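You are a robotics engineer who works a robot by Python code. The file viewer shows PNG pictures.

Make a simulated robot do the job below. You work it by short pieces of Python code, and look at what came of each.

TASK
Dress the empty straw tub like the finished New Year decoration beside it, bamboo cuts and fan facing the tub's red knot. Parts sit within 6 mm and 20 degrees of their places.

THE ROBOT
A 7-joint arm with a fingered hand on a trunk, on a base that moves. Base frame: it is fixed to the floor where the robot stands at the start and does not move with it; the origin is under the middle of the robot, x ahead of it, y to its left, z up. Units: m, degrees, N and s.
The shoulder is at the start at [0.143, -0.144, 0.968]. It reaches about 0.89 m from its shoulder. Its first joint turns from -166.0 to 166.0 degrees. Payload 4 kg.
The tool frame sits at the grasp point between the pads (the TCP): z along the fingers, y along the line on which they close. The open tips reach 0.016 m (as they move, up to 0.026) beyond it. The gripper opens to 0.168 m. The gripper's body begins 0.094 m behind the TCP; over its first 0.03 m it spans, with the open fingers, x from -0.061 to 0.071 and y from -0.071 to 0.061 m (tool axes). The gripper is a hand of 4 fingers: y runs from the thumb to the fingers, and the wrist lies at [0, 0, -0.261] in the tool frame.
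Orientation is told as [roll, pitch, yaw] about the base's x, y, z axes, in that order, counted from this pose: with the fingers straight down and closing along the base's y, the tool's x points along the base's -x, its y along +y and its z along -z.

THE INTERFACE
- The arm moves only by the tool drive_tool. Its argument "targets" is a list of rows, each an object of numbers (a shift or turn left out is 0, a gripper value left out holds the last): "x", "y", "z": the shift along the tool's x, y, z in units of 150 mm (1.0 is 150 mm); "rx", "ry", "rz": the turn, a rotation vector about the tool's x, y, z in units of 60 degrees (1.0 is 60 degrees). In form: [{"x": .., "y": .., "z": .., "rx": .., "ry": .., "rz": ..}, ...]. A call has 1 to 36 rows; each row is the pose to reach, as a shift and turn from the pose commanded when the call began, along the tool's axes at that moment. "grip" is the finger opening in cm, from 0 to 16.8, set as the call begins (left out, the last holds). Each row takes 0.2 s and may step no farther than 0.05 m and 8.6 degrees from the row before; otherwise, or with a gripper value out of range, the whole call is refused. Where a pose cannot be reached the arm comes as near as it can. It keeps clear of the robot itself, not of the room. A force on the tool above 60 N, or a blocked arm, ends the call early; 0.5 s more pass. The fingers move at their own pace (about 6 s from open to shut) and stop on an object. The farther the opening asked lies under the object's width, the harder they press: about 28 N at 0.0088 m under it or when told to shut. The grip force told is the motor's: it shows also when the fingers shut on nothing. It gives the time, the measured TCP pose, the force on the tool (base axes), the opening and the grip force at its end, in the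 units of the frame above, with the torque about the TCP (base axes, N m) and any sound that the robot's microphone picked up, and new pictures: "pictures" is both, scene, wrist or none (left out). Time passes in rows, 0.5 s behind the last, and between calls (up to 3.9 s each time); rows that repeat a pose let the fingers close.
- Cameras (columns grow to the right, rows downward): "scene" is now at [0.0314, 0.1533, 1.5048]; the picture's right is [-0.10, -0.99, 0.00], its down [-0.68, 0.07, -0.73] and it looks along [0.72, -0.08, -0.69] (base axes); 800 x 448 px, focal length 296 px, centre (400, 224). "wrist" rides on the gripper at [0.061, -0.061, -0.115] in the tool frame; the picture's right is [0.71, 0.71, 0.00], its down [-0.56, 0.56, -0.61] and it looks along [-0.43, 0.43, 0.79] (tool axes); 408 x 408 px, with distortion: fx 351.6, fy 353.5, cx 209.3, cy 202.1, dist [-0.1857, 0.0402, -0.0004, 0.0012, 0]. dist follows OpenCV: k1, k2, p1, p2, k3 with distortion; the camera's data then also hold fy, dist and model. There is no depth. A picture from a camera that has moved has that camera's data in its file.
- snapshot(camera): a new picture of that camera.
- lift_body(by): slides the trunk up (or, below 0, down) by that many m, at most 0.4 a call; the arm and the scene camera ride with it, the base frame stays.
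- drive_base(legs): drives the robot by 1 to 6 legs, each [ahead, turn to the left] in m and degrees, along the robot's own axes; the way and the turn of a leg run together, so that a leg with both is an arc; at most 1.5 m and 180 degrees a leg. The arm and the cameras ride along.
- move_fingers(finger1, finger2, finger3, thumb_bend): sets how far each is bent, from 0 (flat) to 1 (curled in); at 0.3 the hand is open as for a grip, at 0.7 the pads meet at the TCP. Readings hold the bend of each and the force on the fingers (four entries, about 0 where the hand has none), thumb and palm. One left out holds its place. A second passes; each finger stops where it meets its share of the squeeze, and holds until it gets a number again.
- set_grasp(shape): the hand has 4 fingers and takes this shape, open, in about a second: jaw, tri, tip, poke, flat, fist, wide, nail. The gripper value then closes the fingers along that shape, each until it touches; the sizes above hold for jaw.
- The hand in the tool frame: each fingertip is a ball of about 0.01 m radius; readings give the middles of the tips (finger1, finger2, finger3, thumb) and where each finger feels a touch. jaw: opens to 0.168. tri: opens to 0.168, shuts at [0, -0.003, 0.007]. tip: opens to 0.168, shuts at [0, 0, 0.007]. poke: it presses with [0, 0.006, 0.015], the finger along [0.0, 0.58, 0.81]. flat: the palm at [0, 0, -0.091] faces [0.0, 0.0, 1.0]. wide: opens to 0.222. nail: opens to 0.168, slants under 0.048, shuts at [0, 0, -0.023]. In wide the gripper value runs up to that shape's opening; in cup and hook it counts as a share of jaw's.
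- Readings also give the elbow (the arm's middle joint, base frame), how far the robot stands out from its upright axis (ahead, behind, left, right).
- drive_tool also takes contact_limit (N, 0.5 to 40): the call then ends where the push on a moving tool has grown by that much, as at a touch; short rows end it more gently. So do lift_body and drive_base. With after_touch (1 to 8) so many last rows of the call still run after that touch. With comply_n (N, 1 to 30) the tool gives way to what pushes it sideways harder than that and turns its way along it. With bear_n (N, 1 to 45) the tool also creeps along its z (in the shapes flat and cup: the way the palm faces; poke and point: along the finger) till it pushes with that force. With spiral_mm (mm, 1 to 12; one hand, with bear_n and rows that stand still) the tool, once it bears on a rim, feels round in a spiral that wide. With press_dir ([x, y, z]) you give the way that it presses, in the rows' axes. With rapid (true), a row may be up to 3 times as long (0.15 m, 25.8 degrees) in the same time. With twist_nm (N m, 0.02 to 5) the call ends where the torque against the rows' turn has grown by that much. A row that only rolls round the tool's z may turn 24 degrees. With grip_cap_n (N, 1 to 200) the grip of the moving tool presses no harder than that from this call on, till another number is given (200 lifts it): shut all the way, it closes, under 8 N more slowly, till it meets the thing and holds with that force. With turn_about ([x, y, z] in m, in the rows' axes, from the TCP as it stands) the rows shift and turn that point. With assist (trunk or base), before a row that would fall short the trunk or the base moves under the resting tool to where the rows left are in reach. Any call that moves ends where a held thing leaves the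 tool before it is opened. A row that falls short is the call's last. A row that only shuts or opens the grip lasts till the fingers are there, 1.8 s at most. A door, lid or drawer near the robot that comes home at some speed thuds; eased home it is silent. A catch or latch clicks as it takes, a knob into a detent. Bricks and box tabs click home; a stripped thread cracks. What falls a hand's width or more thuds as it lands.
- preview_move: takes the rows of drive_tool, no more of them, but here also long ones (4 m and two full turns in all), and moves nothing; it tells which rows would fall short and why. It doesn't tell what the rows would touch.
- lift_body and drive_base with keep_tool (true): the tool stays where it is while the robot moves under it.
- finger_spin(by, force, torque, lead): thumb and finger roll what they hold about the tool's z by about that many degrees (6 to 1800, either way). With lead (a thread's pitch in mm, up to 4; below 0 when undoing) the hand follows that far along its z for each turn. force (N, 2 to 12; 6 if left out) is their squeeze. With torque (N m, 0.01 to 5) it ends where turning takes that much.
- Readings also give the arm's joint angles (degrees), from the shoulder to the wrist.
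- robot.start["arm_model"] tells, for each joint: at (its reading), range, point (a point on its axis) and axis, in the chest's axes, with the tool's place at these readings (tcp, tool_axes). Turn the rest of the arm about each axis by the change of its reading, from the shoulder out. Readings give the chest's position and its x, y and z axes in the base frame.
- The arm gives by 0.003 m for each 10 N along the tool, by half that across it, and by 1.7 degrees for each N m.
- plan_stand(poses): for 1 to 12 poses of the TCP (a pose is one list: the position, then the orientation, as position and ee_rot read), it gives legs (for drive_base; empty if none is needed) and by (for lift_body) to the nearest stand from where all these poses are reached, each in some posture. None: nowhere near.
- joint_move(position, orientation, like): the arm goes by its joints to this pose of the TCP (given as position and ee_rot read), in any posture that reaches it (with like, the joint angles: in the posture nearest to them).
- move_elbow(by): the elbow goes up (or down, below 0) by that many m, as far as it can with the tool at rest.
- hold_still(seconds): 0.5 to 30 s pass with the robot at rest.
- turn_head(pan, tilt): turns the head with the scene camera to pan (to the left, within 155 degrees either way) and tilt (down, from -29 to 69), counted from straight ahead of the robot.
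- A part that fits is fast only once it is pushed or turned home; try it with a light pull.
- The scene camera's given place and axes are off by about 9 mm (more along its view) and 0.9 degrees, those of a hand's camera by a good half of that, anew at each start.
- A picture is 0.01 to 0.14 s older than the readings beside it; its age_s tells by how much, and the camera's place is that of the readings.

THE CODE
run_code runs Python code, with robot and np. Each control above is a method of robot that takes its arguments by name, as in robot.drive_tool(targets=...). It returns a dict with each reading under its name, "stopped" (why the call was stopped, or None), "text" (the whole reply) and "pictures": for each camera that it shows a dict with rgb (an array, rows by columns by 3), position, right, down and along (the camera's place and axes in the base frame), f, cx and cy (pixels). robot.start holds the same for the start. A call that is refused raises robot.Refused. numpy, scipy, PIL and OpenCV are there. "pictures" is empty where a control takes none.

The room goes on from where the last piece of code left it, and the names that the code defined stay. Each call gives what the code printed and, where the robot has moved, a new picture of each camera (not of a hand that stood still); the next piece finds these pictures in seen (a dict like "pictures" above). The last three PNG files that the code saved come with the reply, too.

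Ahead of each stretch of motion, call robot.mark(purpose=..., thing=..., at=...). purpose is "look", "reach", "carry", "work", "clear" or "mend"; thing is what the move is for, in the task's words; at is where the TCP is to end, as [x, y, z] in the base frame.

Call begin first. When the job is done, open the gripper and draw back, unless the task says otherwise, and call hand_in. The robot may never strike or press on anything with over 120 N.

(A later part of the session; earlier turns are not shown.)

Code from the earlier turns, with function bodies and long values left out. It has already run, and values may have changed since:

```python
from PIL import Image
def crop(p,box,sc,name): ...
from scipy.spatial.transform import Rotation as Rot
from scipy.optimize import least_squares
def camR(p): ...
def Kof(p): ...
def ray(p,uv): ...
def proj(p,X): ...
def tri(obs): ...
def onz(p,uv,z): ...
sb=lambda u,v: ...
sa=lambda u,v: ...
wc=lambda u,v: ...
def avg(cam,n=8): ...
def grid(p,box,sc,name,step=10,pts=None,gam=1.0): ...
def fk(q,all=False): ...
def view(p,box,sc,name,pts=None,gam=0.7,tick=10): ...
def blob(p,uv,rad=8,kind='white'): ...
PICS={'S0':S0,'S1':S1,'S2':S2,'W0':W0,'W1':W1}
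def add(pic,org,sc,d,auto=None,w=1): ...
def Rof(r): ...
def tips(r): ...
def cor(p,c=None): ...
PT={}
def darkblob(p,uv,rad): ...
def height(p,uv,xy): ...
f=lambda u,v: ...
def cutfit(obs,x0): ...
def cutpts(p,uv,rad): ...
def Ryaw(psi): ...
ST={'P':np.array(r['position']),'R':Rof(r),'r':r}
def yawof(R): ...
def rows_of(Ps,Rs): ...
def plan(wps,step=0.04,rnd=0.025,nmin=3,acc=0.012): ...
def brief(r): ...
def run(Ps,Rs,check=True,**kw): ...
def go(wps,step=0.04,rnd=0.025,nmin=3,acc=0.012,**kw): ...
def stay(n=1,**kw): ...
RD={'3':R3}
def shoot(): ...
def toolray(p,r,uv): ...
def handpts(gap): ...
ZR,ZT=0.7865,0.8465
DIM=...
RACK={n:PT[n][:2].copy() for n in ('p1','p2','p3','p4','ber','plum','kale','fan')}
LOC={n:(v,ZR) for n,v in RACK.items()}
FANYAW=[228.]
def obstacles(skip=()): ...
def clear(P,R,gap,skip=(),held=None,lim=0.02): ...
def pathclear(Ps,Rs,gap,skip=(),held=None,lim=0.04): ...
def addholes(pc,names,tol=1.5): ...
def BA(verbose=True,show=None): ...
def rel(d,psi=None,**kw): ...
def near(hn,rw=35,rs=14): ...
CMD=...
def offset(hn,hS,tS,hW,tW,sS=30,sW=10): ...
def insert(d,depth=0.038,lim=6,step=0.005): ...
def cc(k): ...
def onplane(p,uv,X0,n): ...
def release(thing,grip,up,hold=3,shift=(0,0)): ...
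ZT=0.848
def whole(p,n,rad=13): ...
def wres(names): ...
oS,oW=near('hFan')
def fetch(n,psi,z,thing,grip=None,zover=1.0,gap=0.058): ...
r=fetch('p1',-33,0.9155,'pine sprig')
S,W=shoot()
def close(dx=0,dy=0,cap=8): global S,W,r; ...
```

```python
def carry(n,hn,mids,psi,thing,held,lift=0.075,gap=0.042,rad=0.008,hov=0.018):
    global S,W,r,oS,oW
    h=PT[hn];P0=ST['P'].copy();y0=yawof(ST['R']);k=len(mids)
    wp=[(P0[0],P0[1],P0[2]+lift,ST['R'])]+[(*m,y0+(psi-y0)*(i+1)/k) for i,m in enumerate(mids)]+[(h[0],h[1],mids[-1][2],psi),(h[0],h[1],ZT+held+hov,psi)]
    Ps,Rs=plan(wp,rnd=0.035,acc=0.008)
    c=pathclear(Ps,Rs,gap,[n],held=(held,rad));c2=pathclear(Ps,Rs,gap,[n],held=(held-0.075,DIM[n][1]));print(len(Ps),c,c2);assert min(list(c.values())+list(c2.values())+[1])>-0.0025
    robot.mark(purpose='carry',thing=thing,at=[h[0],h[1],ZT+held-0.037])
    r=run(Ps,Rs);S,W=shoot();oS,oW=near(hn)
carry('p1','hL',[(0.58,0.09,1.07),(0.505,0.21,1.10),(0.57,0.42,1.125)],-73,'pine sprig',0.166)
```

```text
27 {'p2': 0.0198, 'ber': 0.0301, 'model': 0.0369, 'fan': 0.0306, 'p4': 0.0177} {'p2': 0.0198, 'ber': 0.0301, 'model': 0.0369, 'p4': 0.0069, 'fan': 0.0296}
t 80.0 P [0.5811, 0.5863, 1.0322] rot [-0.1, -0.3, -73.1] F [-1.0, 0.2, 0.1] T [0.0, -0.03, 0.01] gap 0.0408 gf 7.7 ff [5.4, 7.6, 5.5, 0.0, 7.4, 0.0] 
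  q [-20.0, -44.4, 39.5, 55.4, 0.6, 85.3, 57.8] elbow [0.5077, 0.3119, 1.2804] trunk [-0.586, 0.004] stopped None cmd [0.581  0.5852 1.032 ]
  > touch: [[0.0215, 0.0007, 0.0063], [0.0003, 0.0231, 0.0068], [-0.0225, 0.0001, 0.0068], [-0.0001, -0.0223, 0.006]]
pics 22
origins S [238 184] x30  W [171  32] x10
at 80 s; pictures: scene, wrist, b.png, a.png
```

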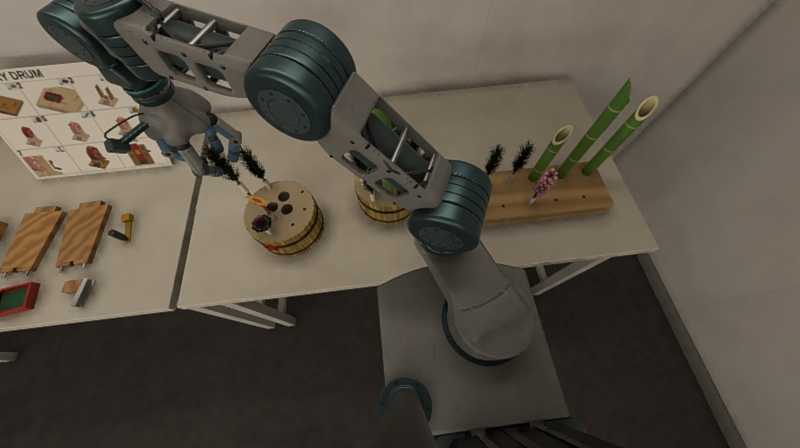

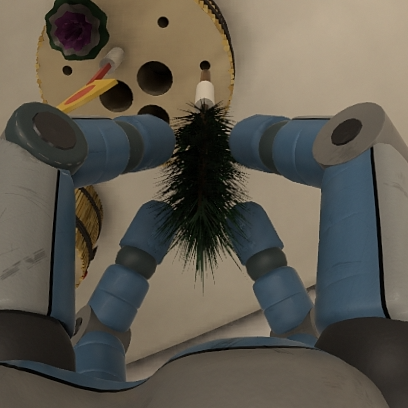

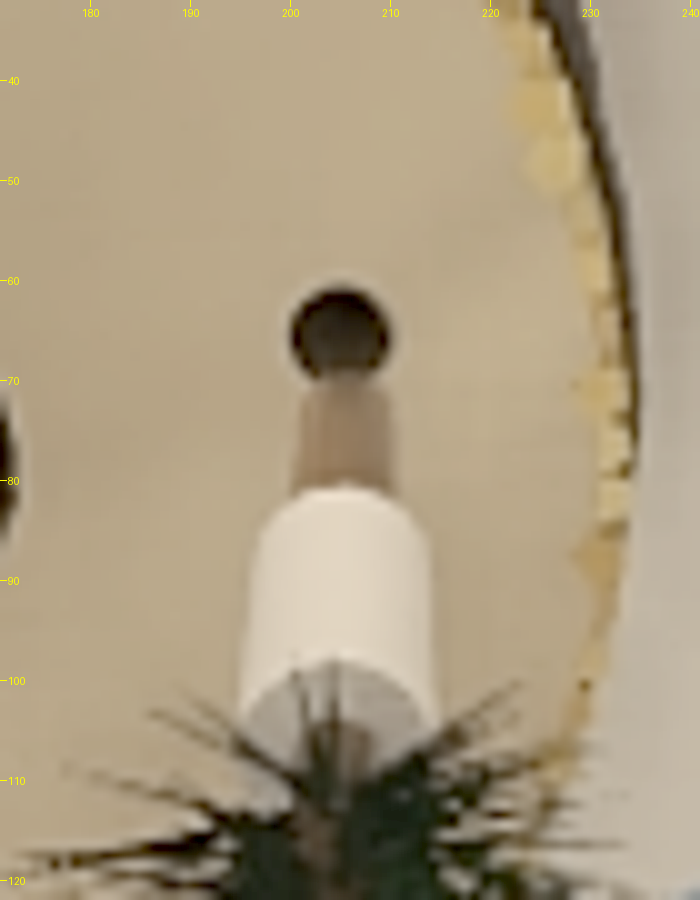

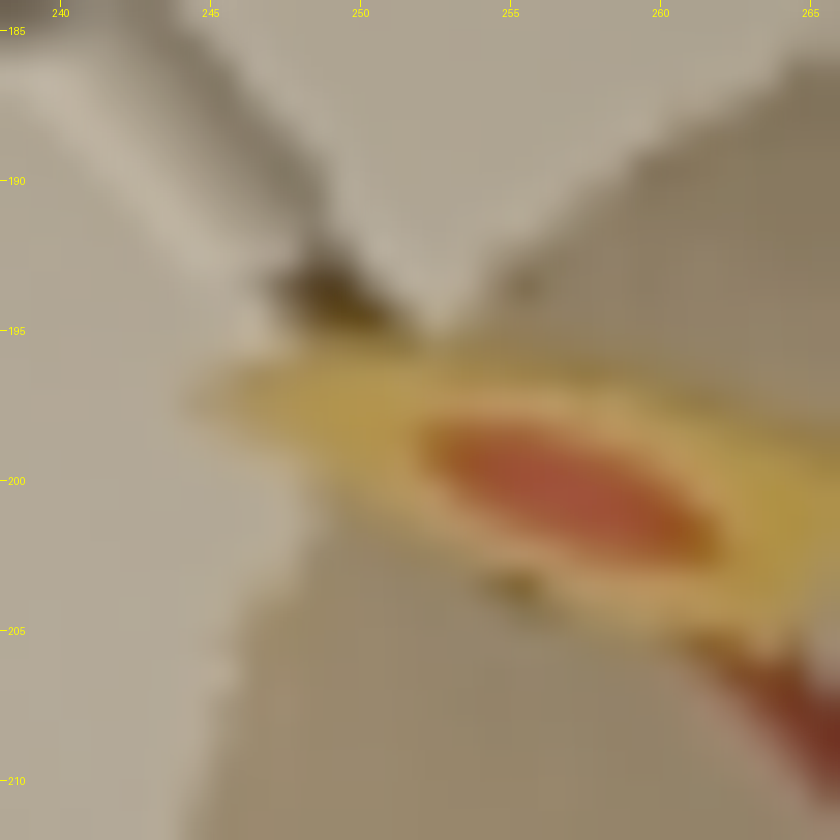

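```python
def offW(hn,hW,tW,dz,sW=10):
    cW=cor(W);b=proj(cW,PT[hn])[0]+(np.array(tW)-hW)/sW
    d=onz(cW,b,PT[hn][2]+dz)-PT[hn];print('tip-hole',d,'hole by wrist - PT',onz(cW,oW+np.array(hW)/sW,ZT)-PT[hn]);return d
d=offW('hL',(341,336),(346,408),0.019)
assert np.linalg.norm(d[:2])<0.004
r=insert(d,depth=0.0365)
S,W=shoot();oS,oW=near('hL')
```

```text
tip-hole [0.0007 0.0004 0.019 ] hole by wrist - PT [-0.0018 -0.0001 -0.0002]
t 81.7 P [0.5817, 0.5863, 1.0158] rot [-0.1, -0.3, -73.1] F [-0.3, 0.2, -0.3] T [0.02, 0.01, -0.03] gap 0.0406 gf 7.8 ff [6.7, 8.8, 6.0, 0.1, 8.7, 0.0] 
  q [-19.2, -45.5, 40.1, 57.5, 0.4, 82.8, 58.2] elbow [0.5084, 0.308, 1.2815] trunk [-0.586, 0.004] stopped stopped in row 6: the force on the tool changed by as much as was asked; the commanded pose now lies on the row's line, as far along as the tool got cmd [0.5817 0.5863 1.0158]
  > touch: [[0.0212, 0.0002, 0.0065], [0.0005, 0.0227, 0.006], [-0.0225, -0.0008, 0.0059], [0.0003, -0.0221, 0.0066]]
  > stopped in row 6: the force on the tool changed by as much as was asked; the commanded pose now lies on the row's line, as far along as the tool got
pics 23
origins S [238 184] x30  W [172  37] x10
at 82 s; pictures: scene, wrist, b.png, a.png
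```

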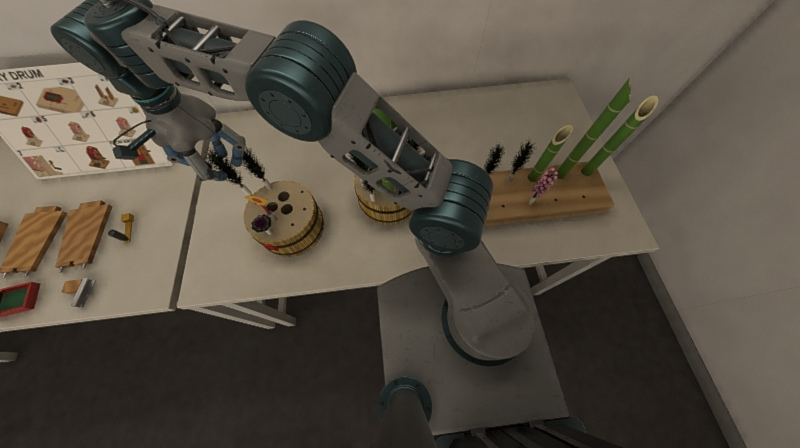

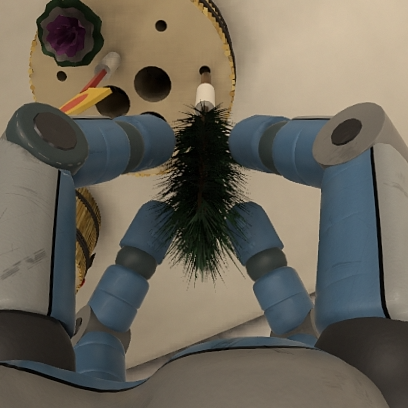

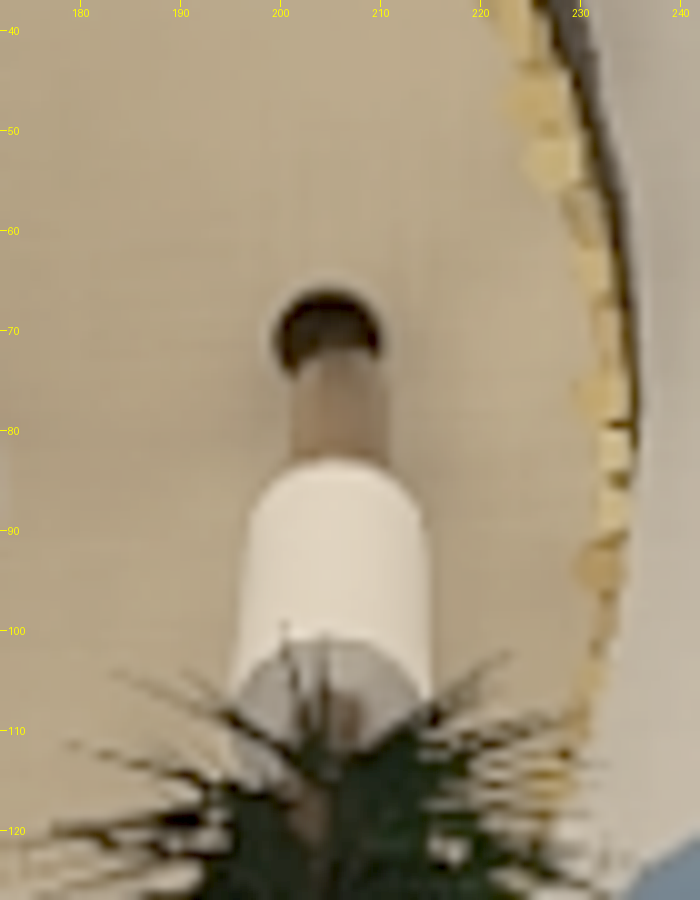

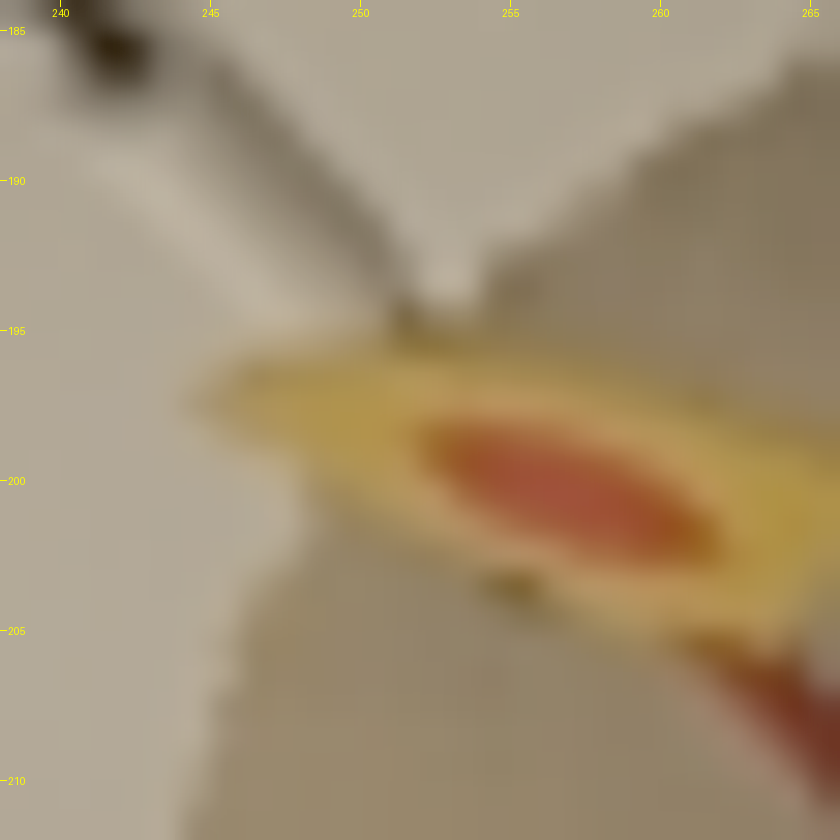

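```python
def circ(c,a,rad,n=48):
    a=a/np.linalg.norm(a);u=np.cross(a,[1,0,0]);u/=np.linalg.norm(u);v=np.cross(a,u);t=np.linspace(0,2*np.pi,n,endpoint=False)
    return c+rad*(np.outer(np.cos(t),u)+np.outer(np.sin(t),v))
def sprigfit(k,u,vb,vt,Ls=0.038,rs=0.0068,rp=0.0038,zprior=None,sz=0.002,LS=0.032):
    c=cor(PICS['W'+k]);r_=RD[k];R=camR(PICS['W'+k])@RCT.T;P=PICS['W'+k]['position']-R@PCT
    t=np.array(r_['touch']);g=P+R@np.array([(t[0,0]+t[2,0])/2,(t[1,1]+t[3,1])/2,0.007])
    def geo(x):
        B=P+x;a=(g-B)/np.linalg.norm(g-B);return B,a
    def res(x):
        B,a=geo(x);qb=proj(c,circ(B,a,rs));qt=proj(c,circ(B+a*LS,a,rs))
        return [(proj(c,B)[0,0]-u)/.2,(qb[:,1].min()-vb)/.2,(qt[:,1].min()-vt)/.3,(x[2]+zprior)/sz]
    s=least_squares(res,[0,0,-zprior],x_scale=0.01);B,a=geo(s.x);T=B-a*Ls;q=proj(c,circ(T,a,rp));qb=proj(c,circ(B,a,rs))
    print(k,'B-P',s.x,'res',np.round(s.fun,1),'tip px',proj(c,T)[0],'tip edge',q[:,1].min().round(1),'widths',np.ptp(q[:,0]).round(1),np.ptp(qb[:,0]).round(1),'tip-P',T-P)
    return proj(c,T)[0],T-P
RCT=Rot.from_matrix([Ryaw(ps).T@camR(PICS['W'+k]) for k,(P,ps) in CMD.items()]).mean().as_matrix();PCT=np.mean([Ryaw(ps).T@(PICS['W'+k]['position']-P) for k,(P,ps) in CMD.items()],0)
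sprigfit('17',205.4,90.0,110.3,zprior=0.110);sprigfit('13',205.3,87.9,109.8,zprior=0.1085);sprigfit('14',203.4,87.9,109.8,zprior=0.108);sprigfit('22',205.3,80.5,98,zprior=0.129);sprigfit('23',205.7,82.8,100.7,zprior=0.124)
ims=[view(PICS['W'+k],(190,55,220,115),16,None,gam=0.55,tick=5) for k in ('22','23','13')]
Image.fromarray(np.hstack(ims)).save('b.png')
ims=[view(PICS['W'+k],(140,90,270,310),4,None,gam=0.5,tick=20) for k in ('22','23')]
Image.fromarray(np.hstack(ims)).save('c.png')
```

```text
17 B-P [-0.0007  0.0009 -0.1035] res [-0.   0.8 -1.6  3.3] tip px [206.2224  80.9381] tip edge 76.1 widths 10.0 20.4 tip-P [-0.0011  0.0012 -0.1415]
13 B-P [-0.003   0.0019 -0.1005] res [ 0.   0.9 -1.8  4. ] tip px [205.1937  77.5896] tip edge 72.7 widths 10.2 20.8 tip-P [-0.0046  0.0021 -0.1384]
14 B-P [-0.0035  0.001  -0.0998] res [ 0.   0.9 -1.8  4.1] tip px [203.1506  77.6514] tip edge 72.7 widths 10.2 20.9 tip-P [-0.005   0.001  -0.1377]
22 B-P [-0.0004  0.     -0.1238] res [ 0.   0.9 -1.8  2.6] tip px [205.9667  73.3589] tip edge 68.8 widths 9.4 19.0 tip-P [-0.0007  0.0002 -0.1618]
23 B-P [-0.0001  0.0001 -0.1195] res [ 0.   0.7 -1.4  2.3] tip px [206.5493  75.2841] tip edge 70.6 widths 9.5 19.3 tip-P [-0.0003  0.0004 -0.1575]
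at 82 s; pictures: b.png, c.png
```

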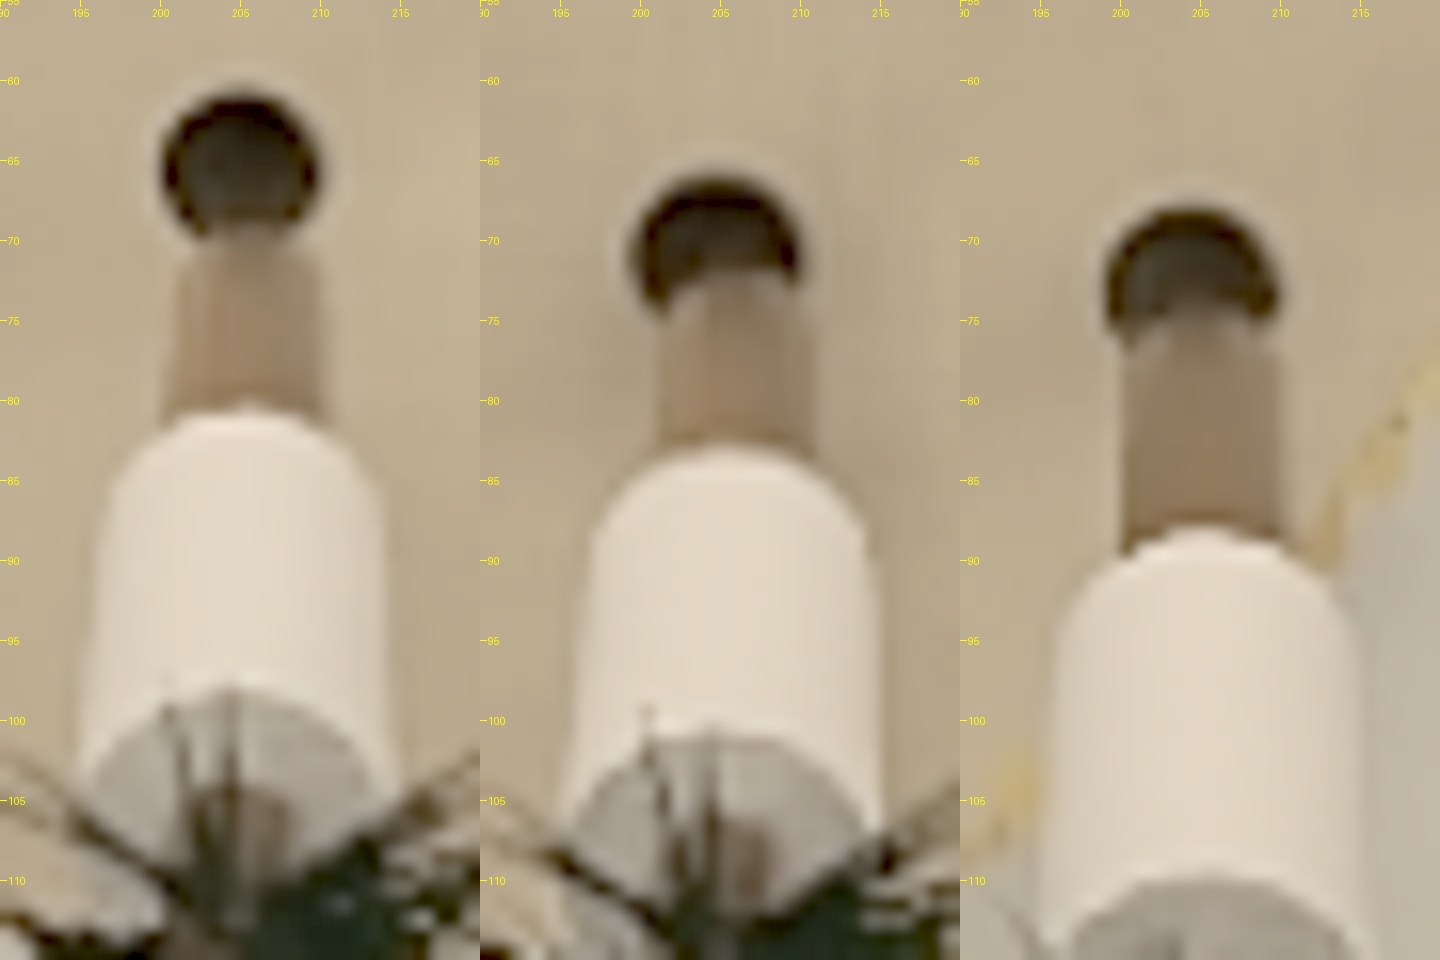

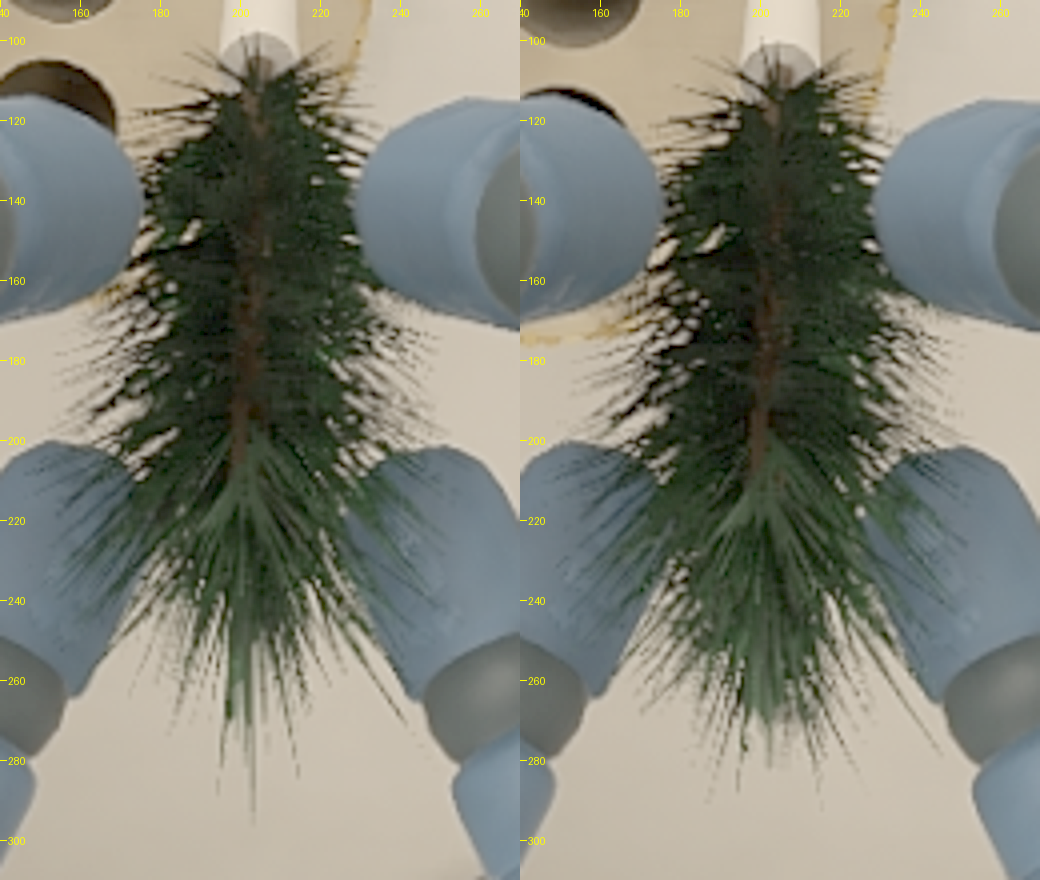

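```python
ST['P']=np.array([0.5803,0.5848,1.0155]);ST['R']=Ryaw(-73)
d=offW('hL',(328,340),(340,393),0.001)
robot.mark(purpose='mend',thing='pine sprig',at=[0.577,0.586,0.977])
P0=ST['P'].copy()
r=go([(*(P0+[0,0,0.002]),-73),(*(P0+[-d[0],-d[1],0.002]),-73)],step=0.004,acc=0.004,rnd=0.002)
S,W=shoot();oS,oW=near('hL')
```

```text
tip-hole [ 0.0042 -0.0011  0.001 ] hole by wrist - PT [-0.0022 -0.0014 -0.0002]
t 82.9 P [0.5771, 0.5857, 1.0176] rot [-0.1, -0.3, -73.1] F [-0.1, -0.5, -1.0] T [0.01, -0.02, -0.02] gap 0.041 gf 8.2 ff [6.8, 8.4, 6.5, 0.1, 8.9, 0.0] 
  q [-19.4, -45.7, 39.7, 57.7, 0.5, 82.9, 58.6] elbow [0.5058, 0.3079, 1.2803] trunk [-0.586, 0.004] stopped None cmd [0.5761 0.5859 1.0175]
  > touch: [[0.022, -0.0003, 0.0062], [0.0005, 0.0225, 0.0057], [-0.0222, 0.0, 0.0074], [-0.0007, -0.0215, 0.0059]]
pics 24
origins S [238 184] x30  W [173  40] x10
at 83 s; pictures: scene, wrist, b.png, a.png
```

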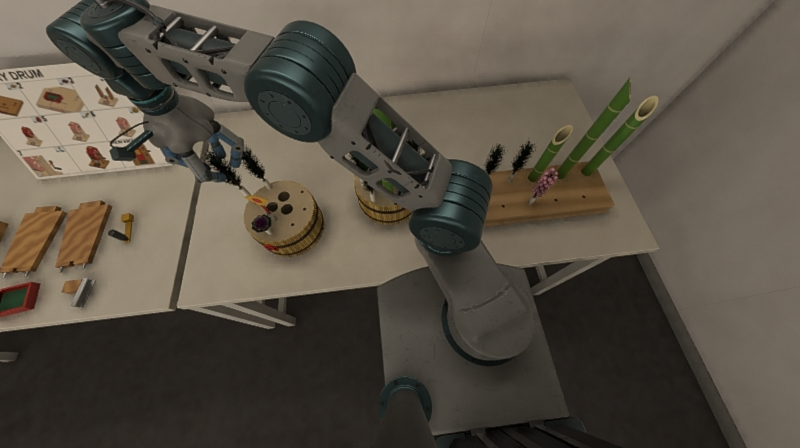

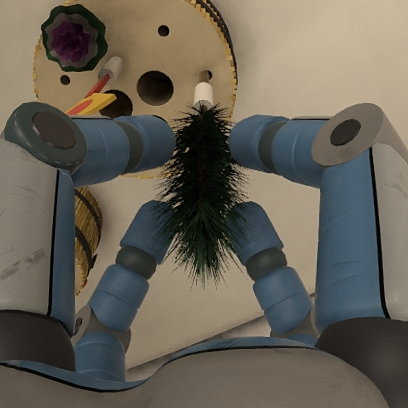

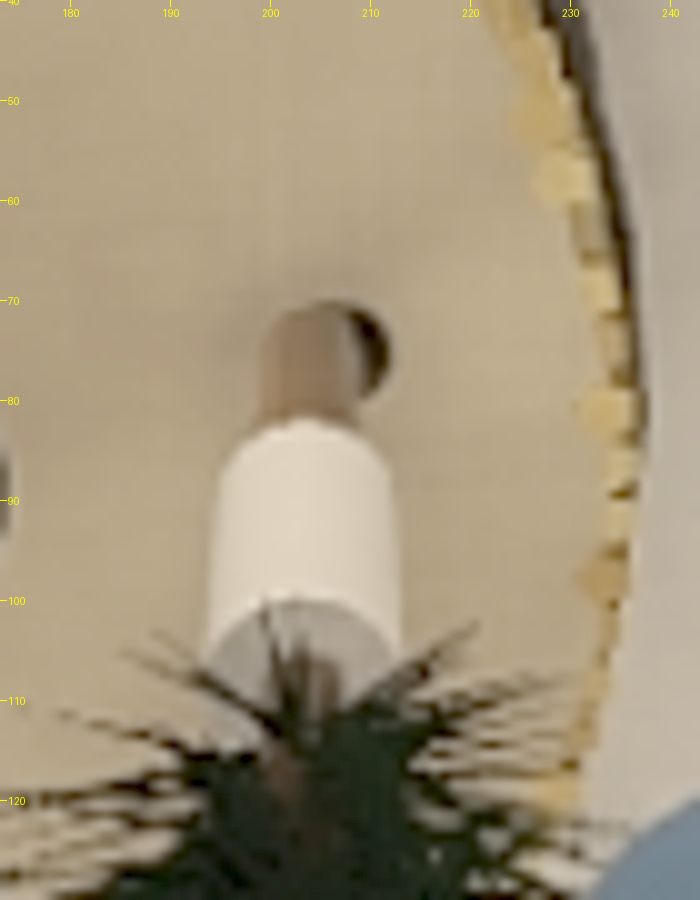

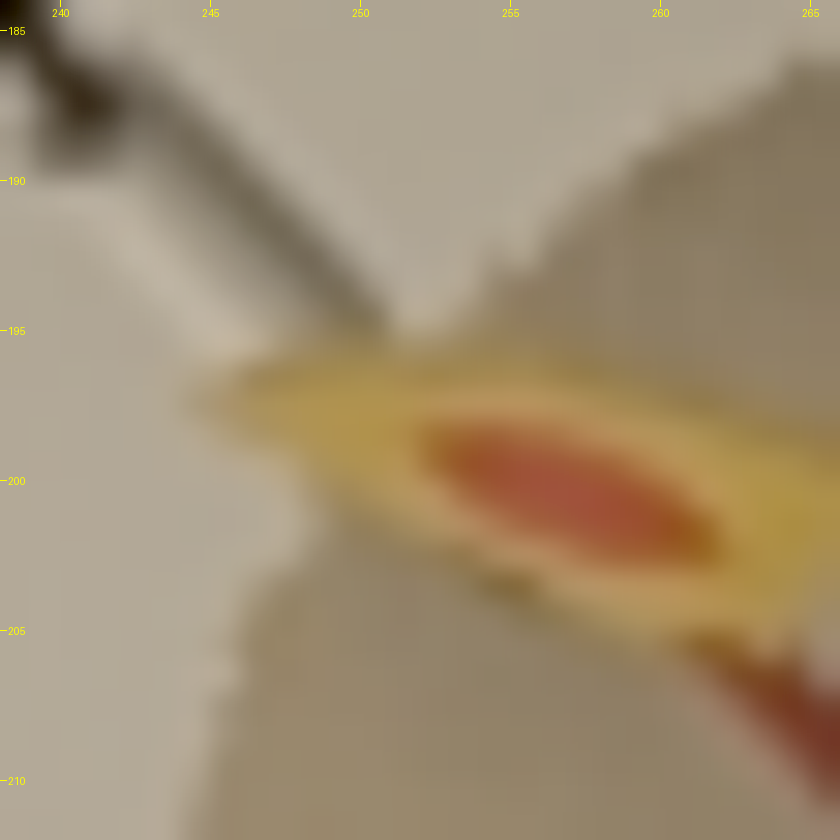

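```python
Wn=avg('wrist');Sn=avg('scene')
ims=[view(p_,(185,60,225,120),9,None,gam=0.55,tick=5) for p_ in (PICS['W23'],PICS['W24'],seen['wrist'],Wn)]
Image.fromarray(np.hstack(ims)).save('b.png')
ims=[view(p_,(145,90,260,310),3,None,gam=0.5,tick=20) for p_ in (PICS['W22'],PICS['W23'],PICS['W24'],Wn)]
Image.fromarray(np.hstack(ims)).save('c.png')
ims=[view(p_,(180,120,290,230),5,None,gam=0.6,tick=20) for p_ in (PICS['S20'],PICS['S23'],Sn)]
Image.fromarray(np.hstack(ims)).save('a.png')
```

```text
at 83 s; pictures: b.png, c.png, a.png
```

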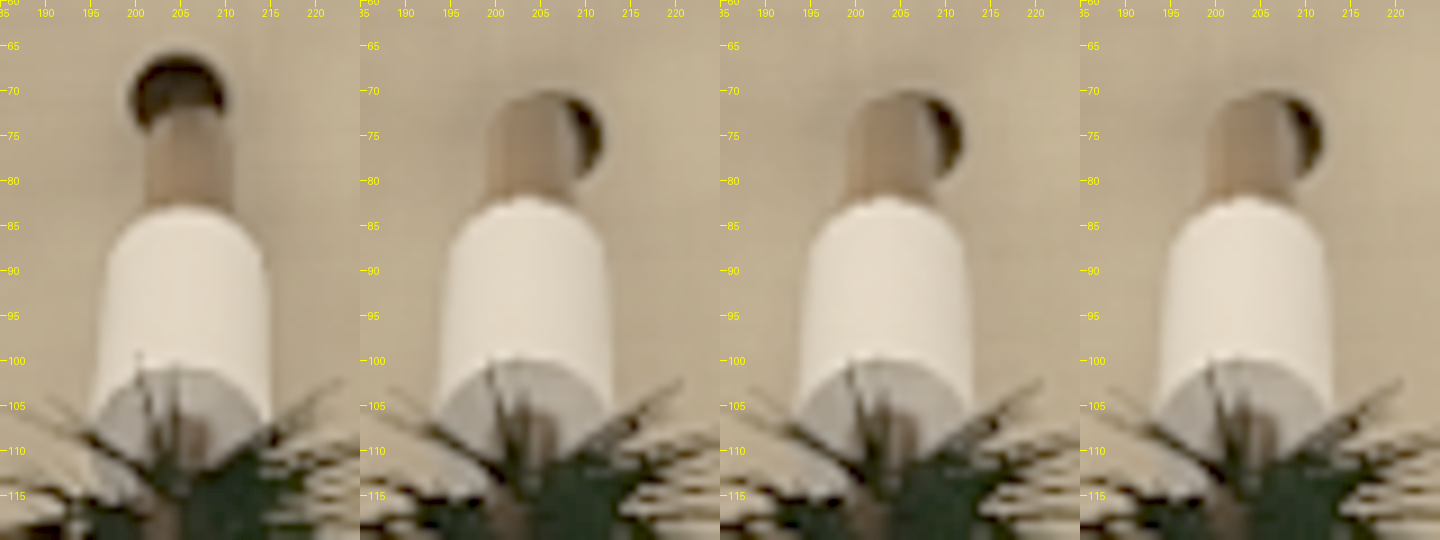

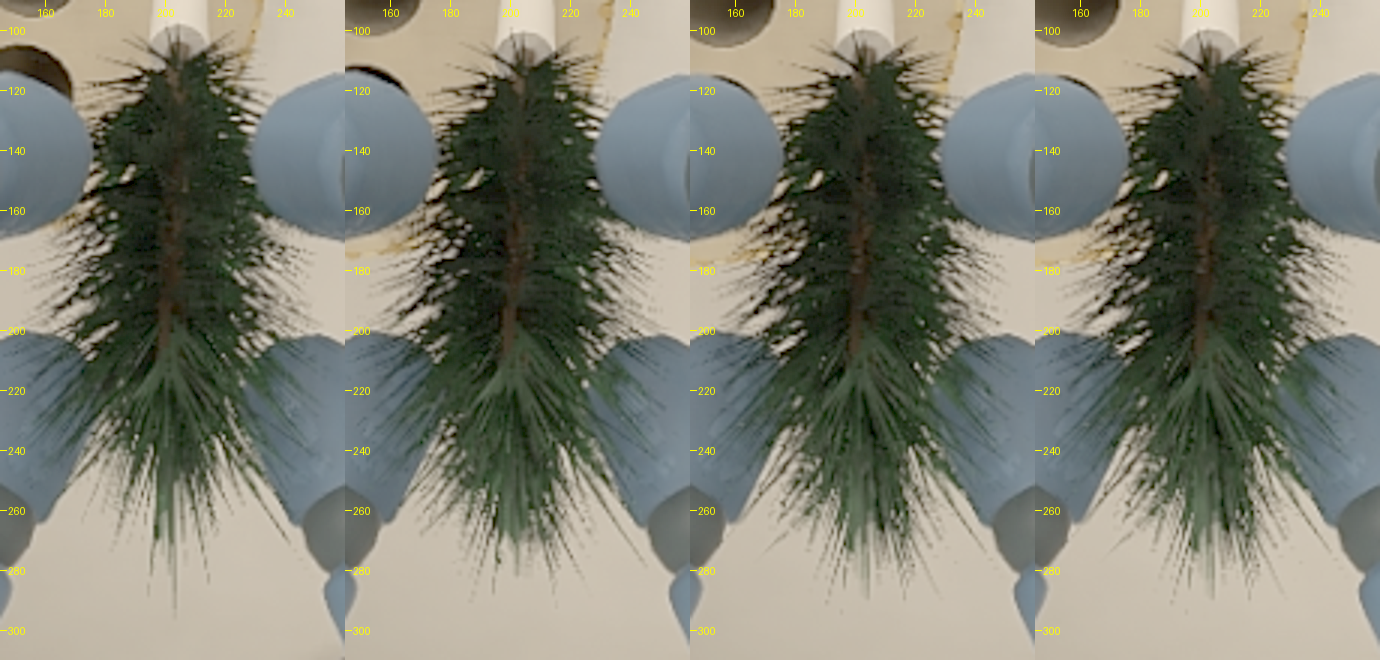

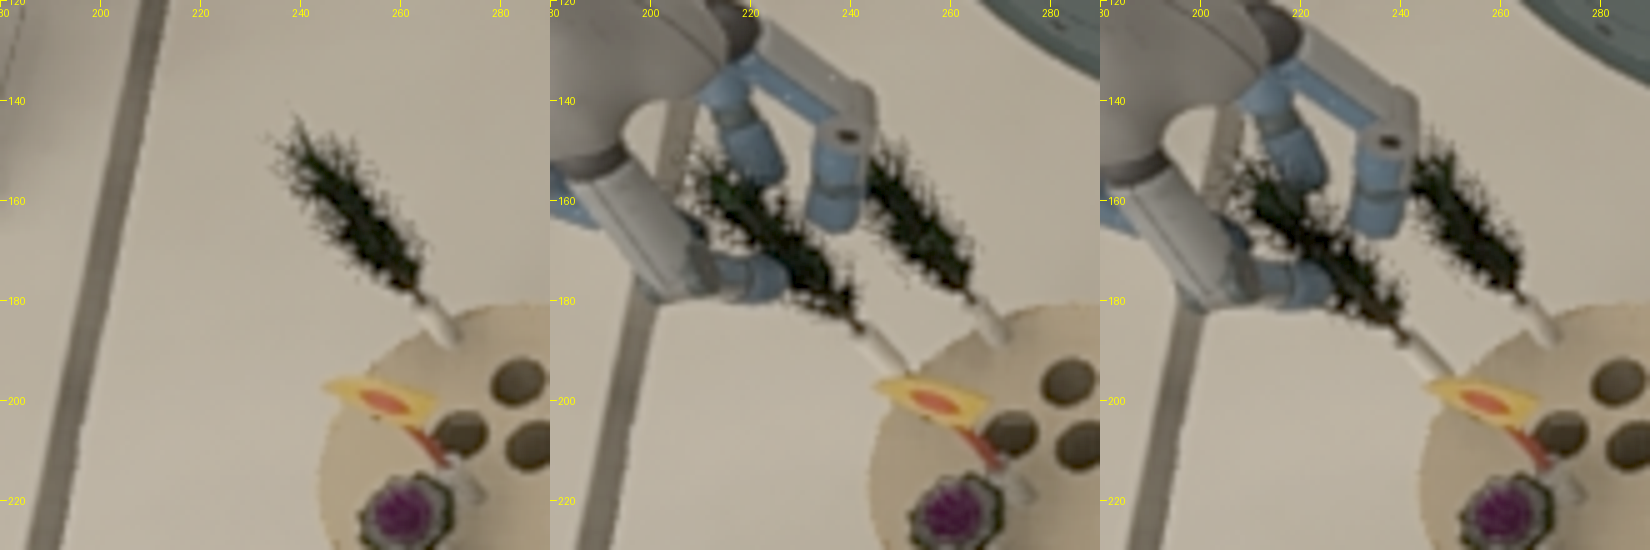

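```python
def insert(d,depth=0.038,lim=5,back=(0,0),slow=0.005):
    P0=ST['P'].copy();R=ST['R'];o=np.array([-d[0],-d[1],0]);h=d[2]
    a=max(h-slow,0);n=max(2,int(np.ceil(a/0.005)))
    Ps=[P0+o*min(1,(i+1)/max(n-1,1))+[0,0,-a*(i+1)/n] for i in range(n)]
    z=a
    while z<h+depth-1e-6:
        z=min(h+depth,z+(0.002 if z<h+0.003 else 0.005 if z<h+depth-0.007 else 0.0025))
        Ps.append(P0+o+[0,0,-z]+np.array([*back,0])*np.clip((z-h-0.006)/0.015,0,1))
    return run(np.array(Ps),[R]*len(Ps),contact_limit=lim)
d=offW('hL',(340,350),(308,352),0.0022)
robot.mark(purpose='carry',thing='pine sprig',at=[0.579,0.587,0.977])
r=insert(d,depth=0.0385,back=(0.0015,-0.002))
S,W=shoot();oS,oW=near('hL')
```

```text
tip-hole [-0.0017 -0.0021  0.0022] hole by wrist - PT [-0.0009 -0.0008 -0.0002]
t 86.0 P [0.5797, 0.5865, 0.9784] rot [-0.1, -0.3, -73.1] F [0.8, -0.4, -1.0] T [0.0, -0.01, 0.0] gap 0.0412 gf 7.8 ff [6.8, 8.7, 6.3, 0.1, 8.5, 0.0] 
  q [-17.5, -47.8, 42.0, 61.8, 0.2, 76.5, 58.9] elbow [0.5087, 0.3109, 1.2701] trunk [-0.586, 0.004] stopped None cmd [0.5793 0.5859 0.9768]
  > touch: [[0.0223, -0.0004, 0.0049], [-0.0002, 0.0229, 0.0057], [-0.0217, -0.0006, 0.006], [-0.0004, -0.0221, 0.0069]]
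pics 25
origins S [238 184] x30  W [171  53] x10
at 86 s; pictures: scene, wrist, b.png, a.png
```

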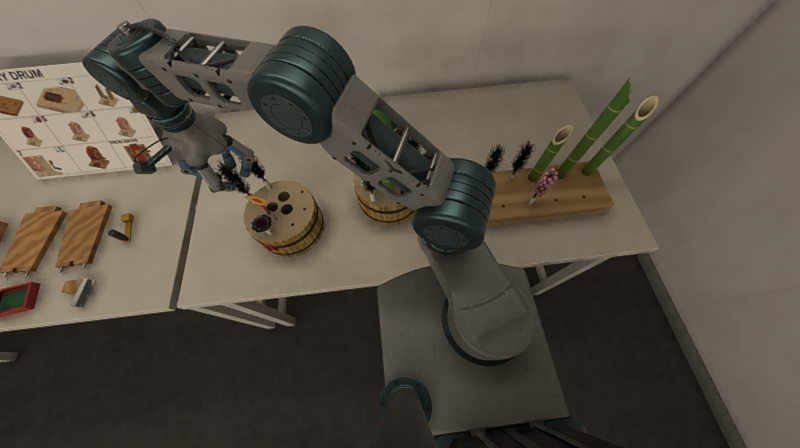

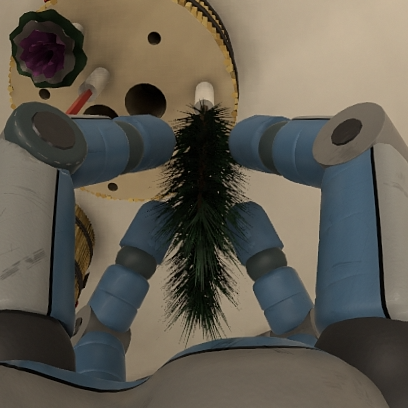

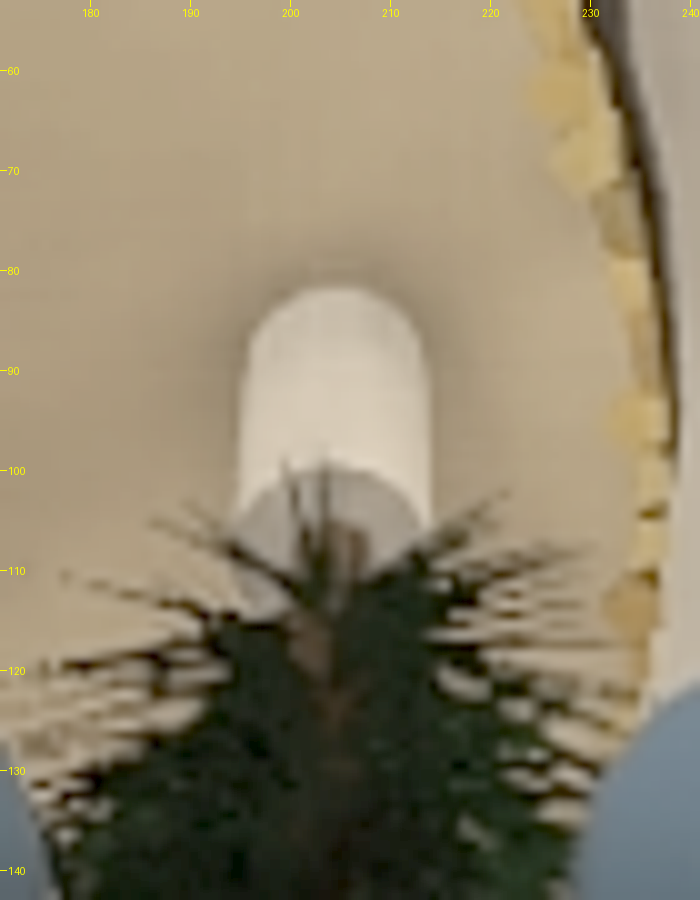

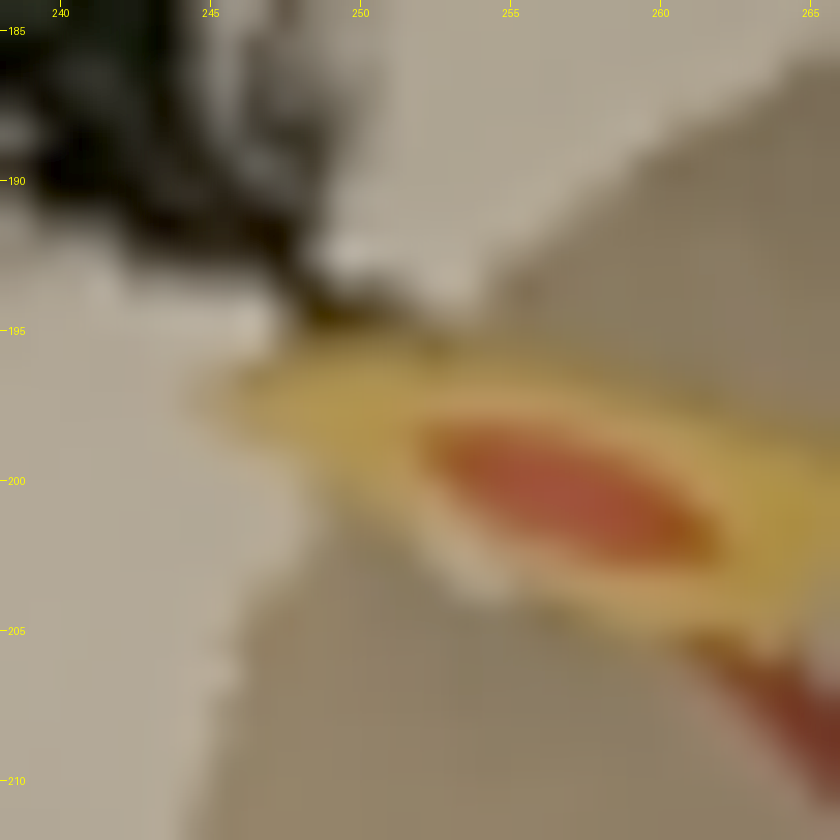

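```python
r=release('pine sprig',5.6,0.07)
LOC['p1']=(PT['hL'][:2],ZT)
print([(ps,clear((*RACK['plum'],0.9055),ps,0.056,['plum'])) for ps in (-35,-42,-50)])
def fetch(n,psi,z,thing,grip=None,zover=1.0,gap=0.057,first=(0.52,0.42,1.06)):
    q=RACK[n];y0=yawof(ST['R'])
    Ps,Rs=plan([(*first,y0+(psi-y0)*0.15),(0.505,0.19,1.055,y0+(psi-y0)*0.5),(0.575 if q[1]>-0.05 else 0.595,q[1]*0.8+0.02,1.03,y0+(psi-y0)*0.9),(*q,zover,psi),(*q,z,psi)],rnd=0.035,acc=0.008)
    c=pathclear(Ps,Rs,gap);print(len(Ps),c);assert min(c.values())>0
    robot.mark(purpose='reach',thing=thing,at=[*q,z])
    return run(Ps,Rs,**({'grip':grip} if grip else {}))
r=fetch('plum',-45,0.9055,'plum blossom sprig')
S,W=shoot();view(W,(0,0,408,408),3,'c.png',tick=20,pts=proj(cor(W),[tips(r).mean(0),(*RACK['plum'],ZR)]),gam=0.6)
view(S,(205,135,335,265),7,'a.png')
```

```text
t 88.9 P [0.5803, 0.5869, 1.0472] rot [-0.1, -0.2, -73.2] F [0.2, 1.3, -0.1] T [0.0, -0.01, 0.0] gap 0.056 gf 0.1 ff [0.0, 0.0, 0.0, 0.0, 0.1, 0.0] 
  q [-22.7, -41.4, 38.3, 53.9, 1.0, 88.0, 56.9] elbow [0.5038, 0.3092, 1.2865] trunk [-0.586, 0.004] stopped None cmd [0.5793 0.5859 1.0468]
[(-35, {'p3': 0.0085, 'short': 0.0064}), (-42, {'p3': 0.0039, 'short': 0.0139}), (-50, {'p3': 0.0006})]
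27 {'p1': 0.0288, 'p4': 0.0291, 'plum': 0.007, 'short': 0.0172, 'p3': 0.0022}
t 94.8 P [0.6585, -0.1408, 0.9068] rot [-0.1, -0.3, -45.2] F [0.3, 0.4, 0.5] T [0.0, 0.01, -0.02] gap 0.056 gf 0.0 ff [0.0, 0.0, 0.0, 0.0, 0.0, 0.0] 
  q [79.6, -64.6, 6.9, 131.5, 0.3, 41.5, -49.3] elbow [0.4392, -0.126, 1.3567] trunk [-0.586, 0.004] stopped None cmd [ 0.6581 -0.1427  0.9055]
pics 26
at 95 s; pictures: scene, wrist, c.png, a.png
```

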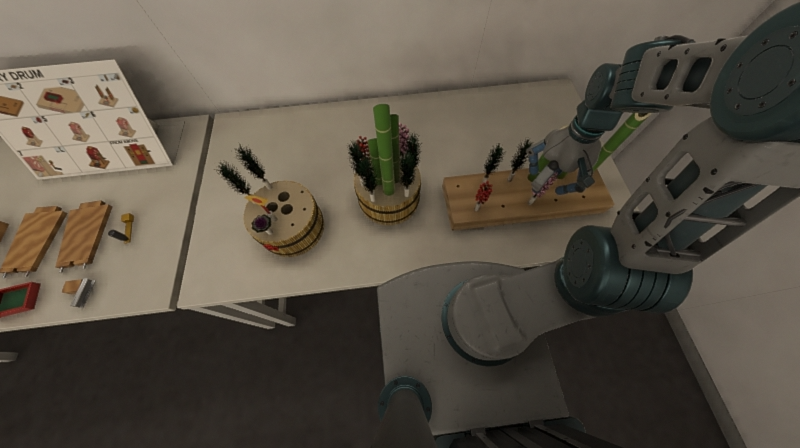

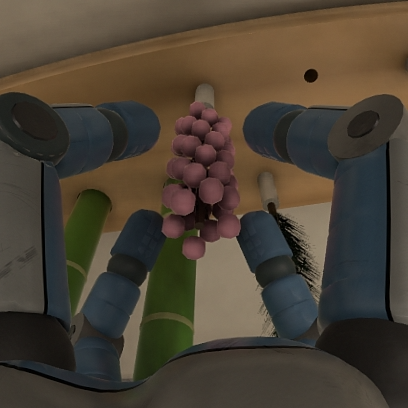

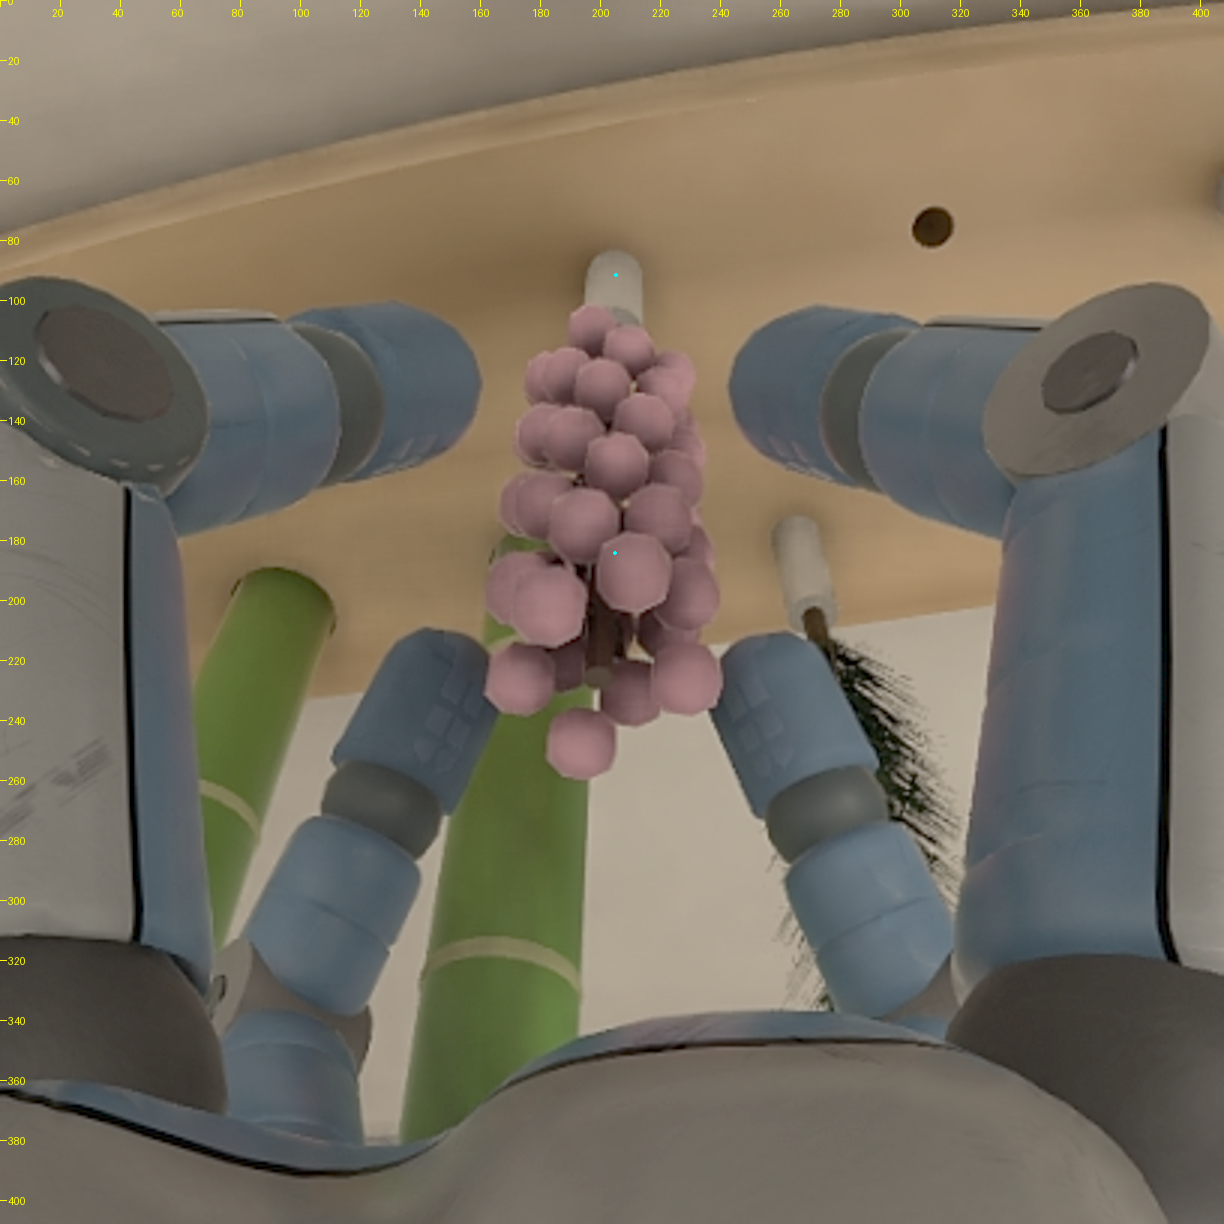

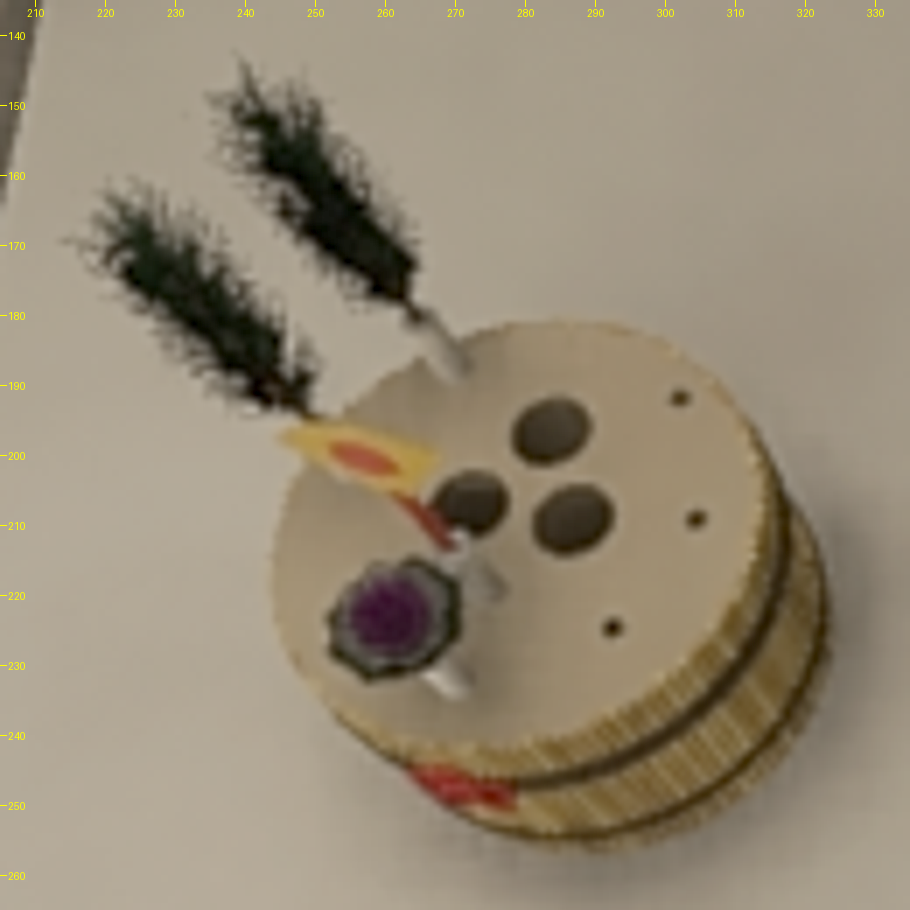

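```python
close(0,-0.0005)
```

```text
t 96.6 P [0.6586, -0.1409, 0.9073] rot [-0.1, -0.2, -45.2] F [0.3, -0.4, 1.1] T [0.0, 0.03, -0.06] gap 0.0287 gf 7.7 ff [7.4, 6.7, 7.2, 0.0, 6.1, 0.1] 
  q [79.6, -64.6, 6.8, 131.5, 0.3, 41.6, -49.4] elbow [0.4392, -0.126, 1.3567] trunk [-0.586, 0.004] stopped None cmd [ 0.6581 -0.1432  0.9055]
  > touch: [[0.0191, 0.0013, 0.006], [0.0017, 0.0159, 0.0054], [-0.0135, -0.0006, 0.0068], [0.0012, -0.0152, 0.0055]]
pics 27
[[0.0258, -0.0004, 0.0059], [0.0002, 0.0227, 0.0055], [-0.02, -0.0001, 0.0063], [-0.0004, -0.0219, 0.0058]]
at 97 s; pictures: scene, wrist, c.png
```

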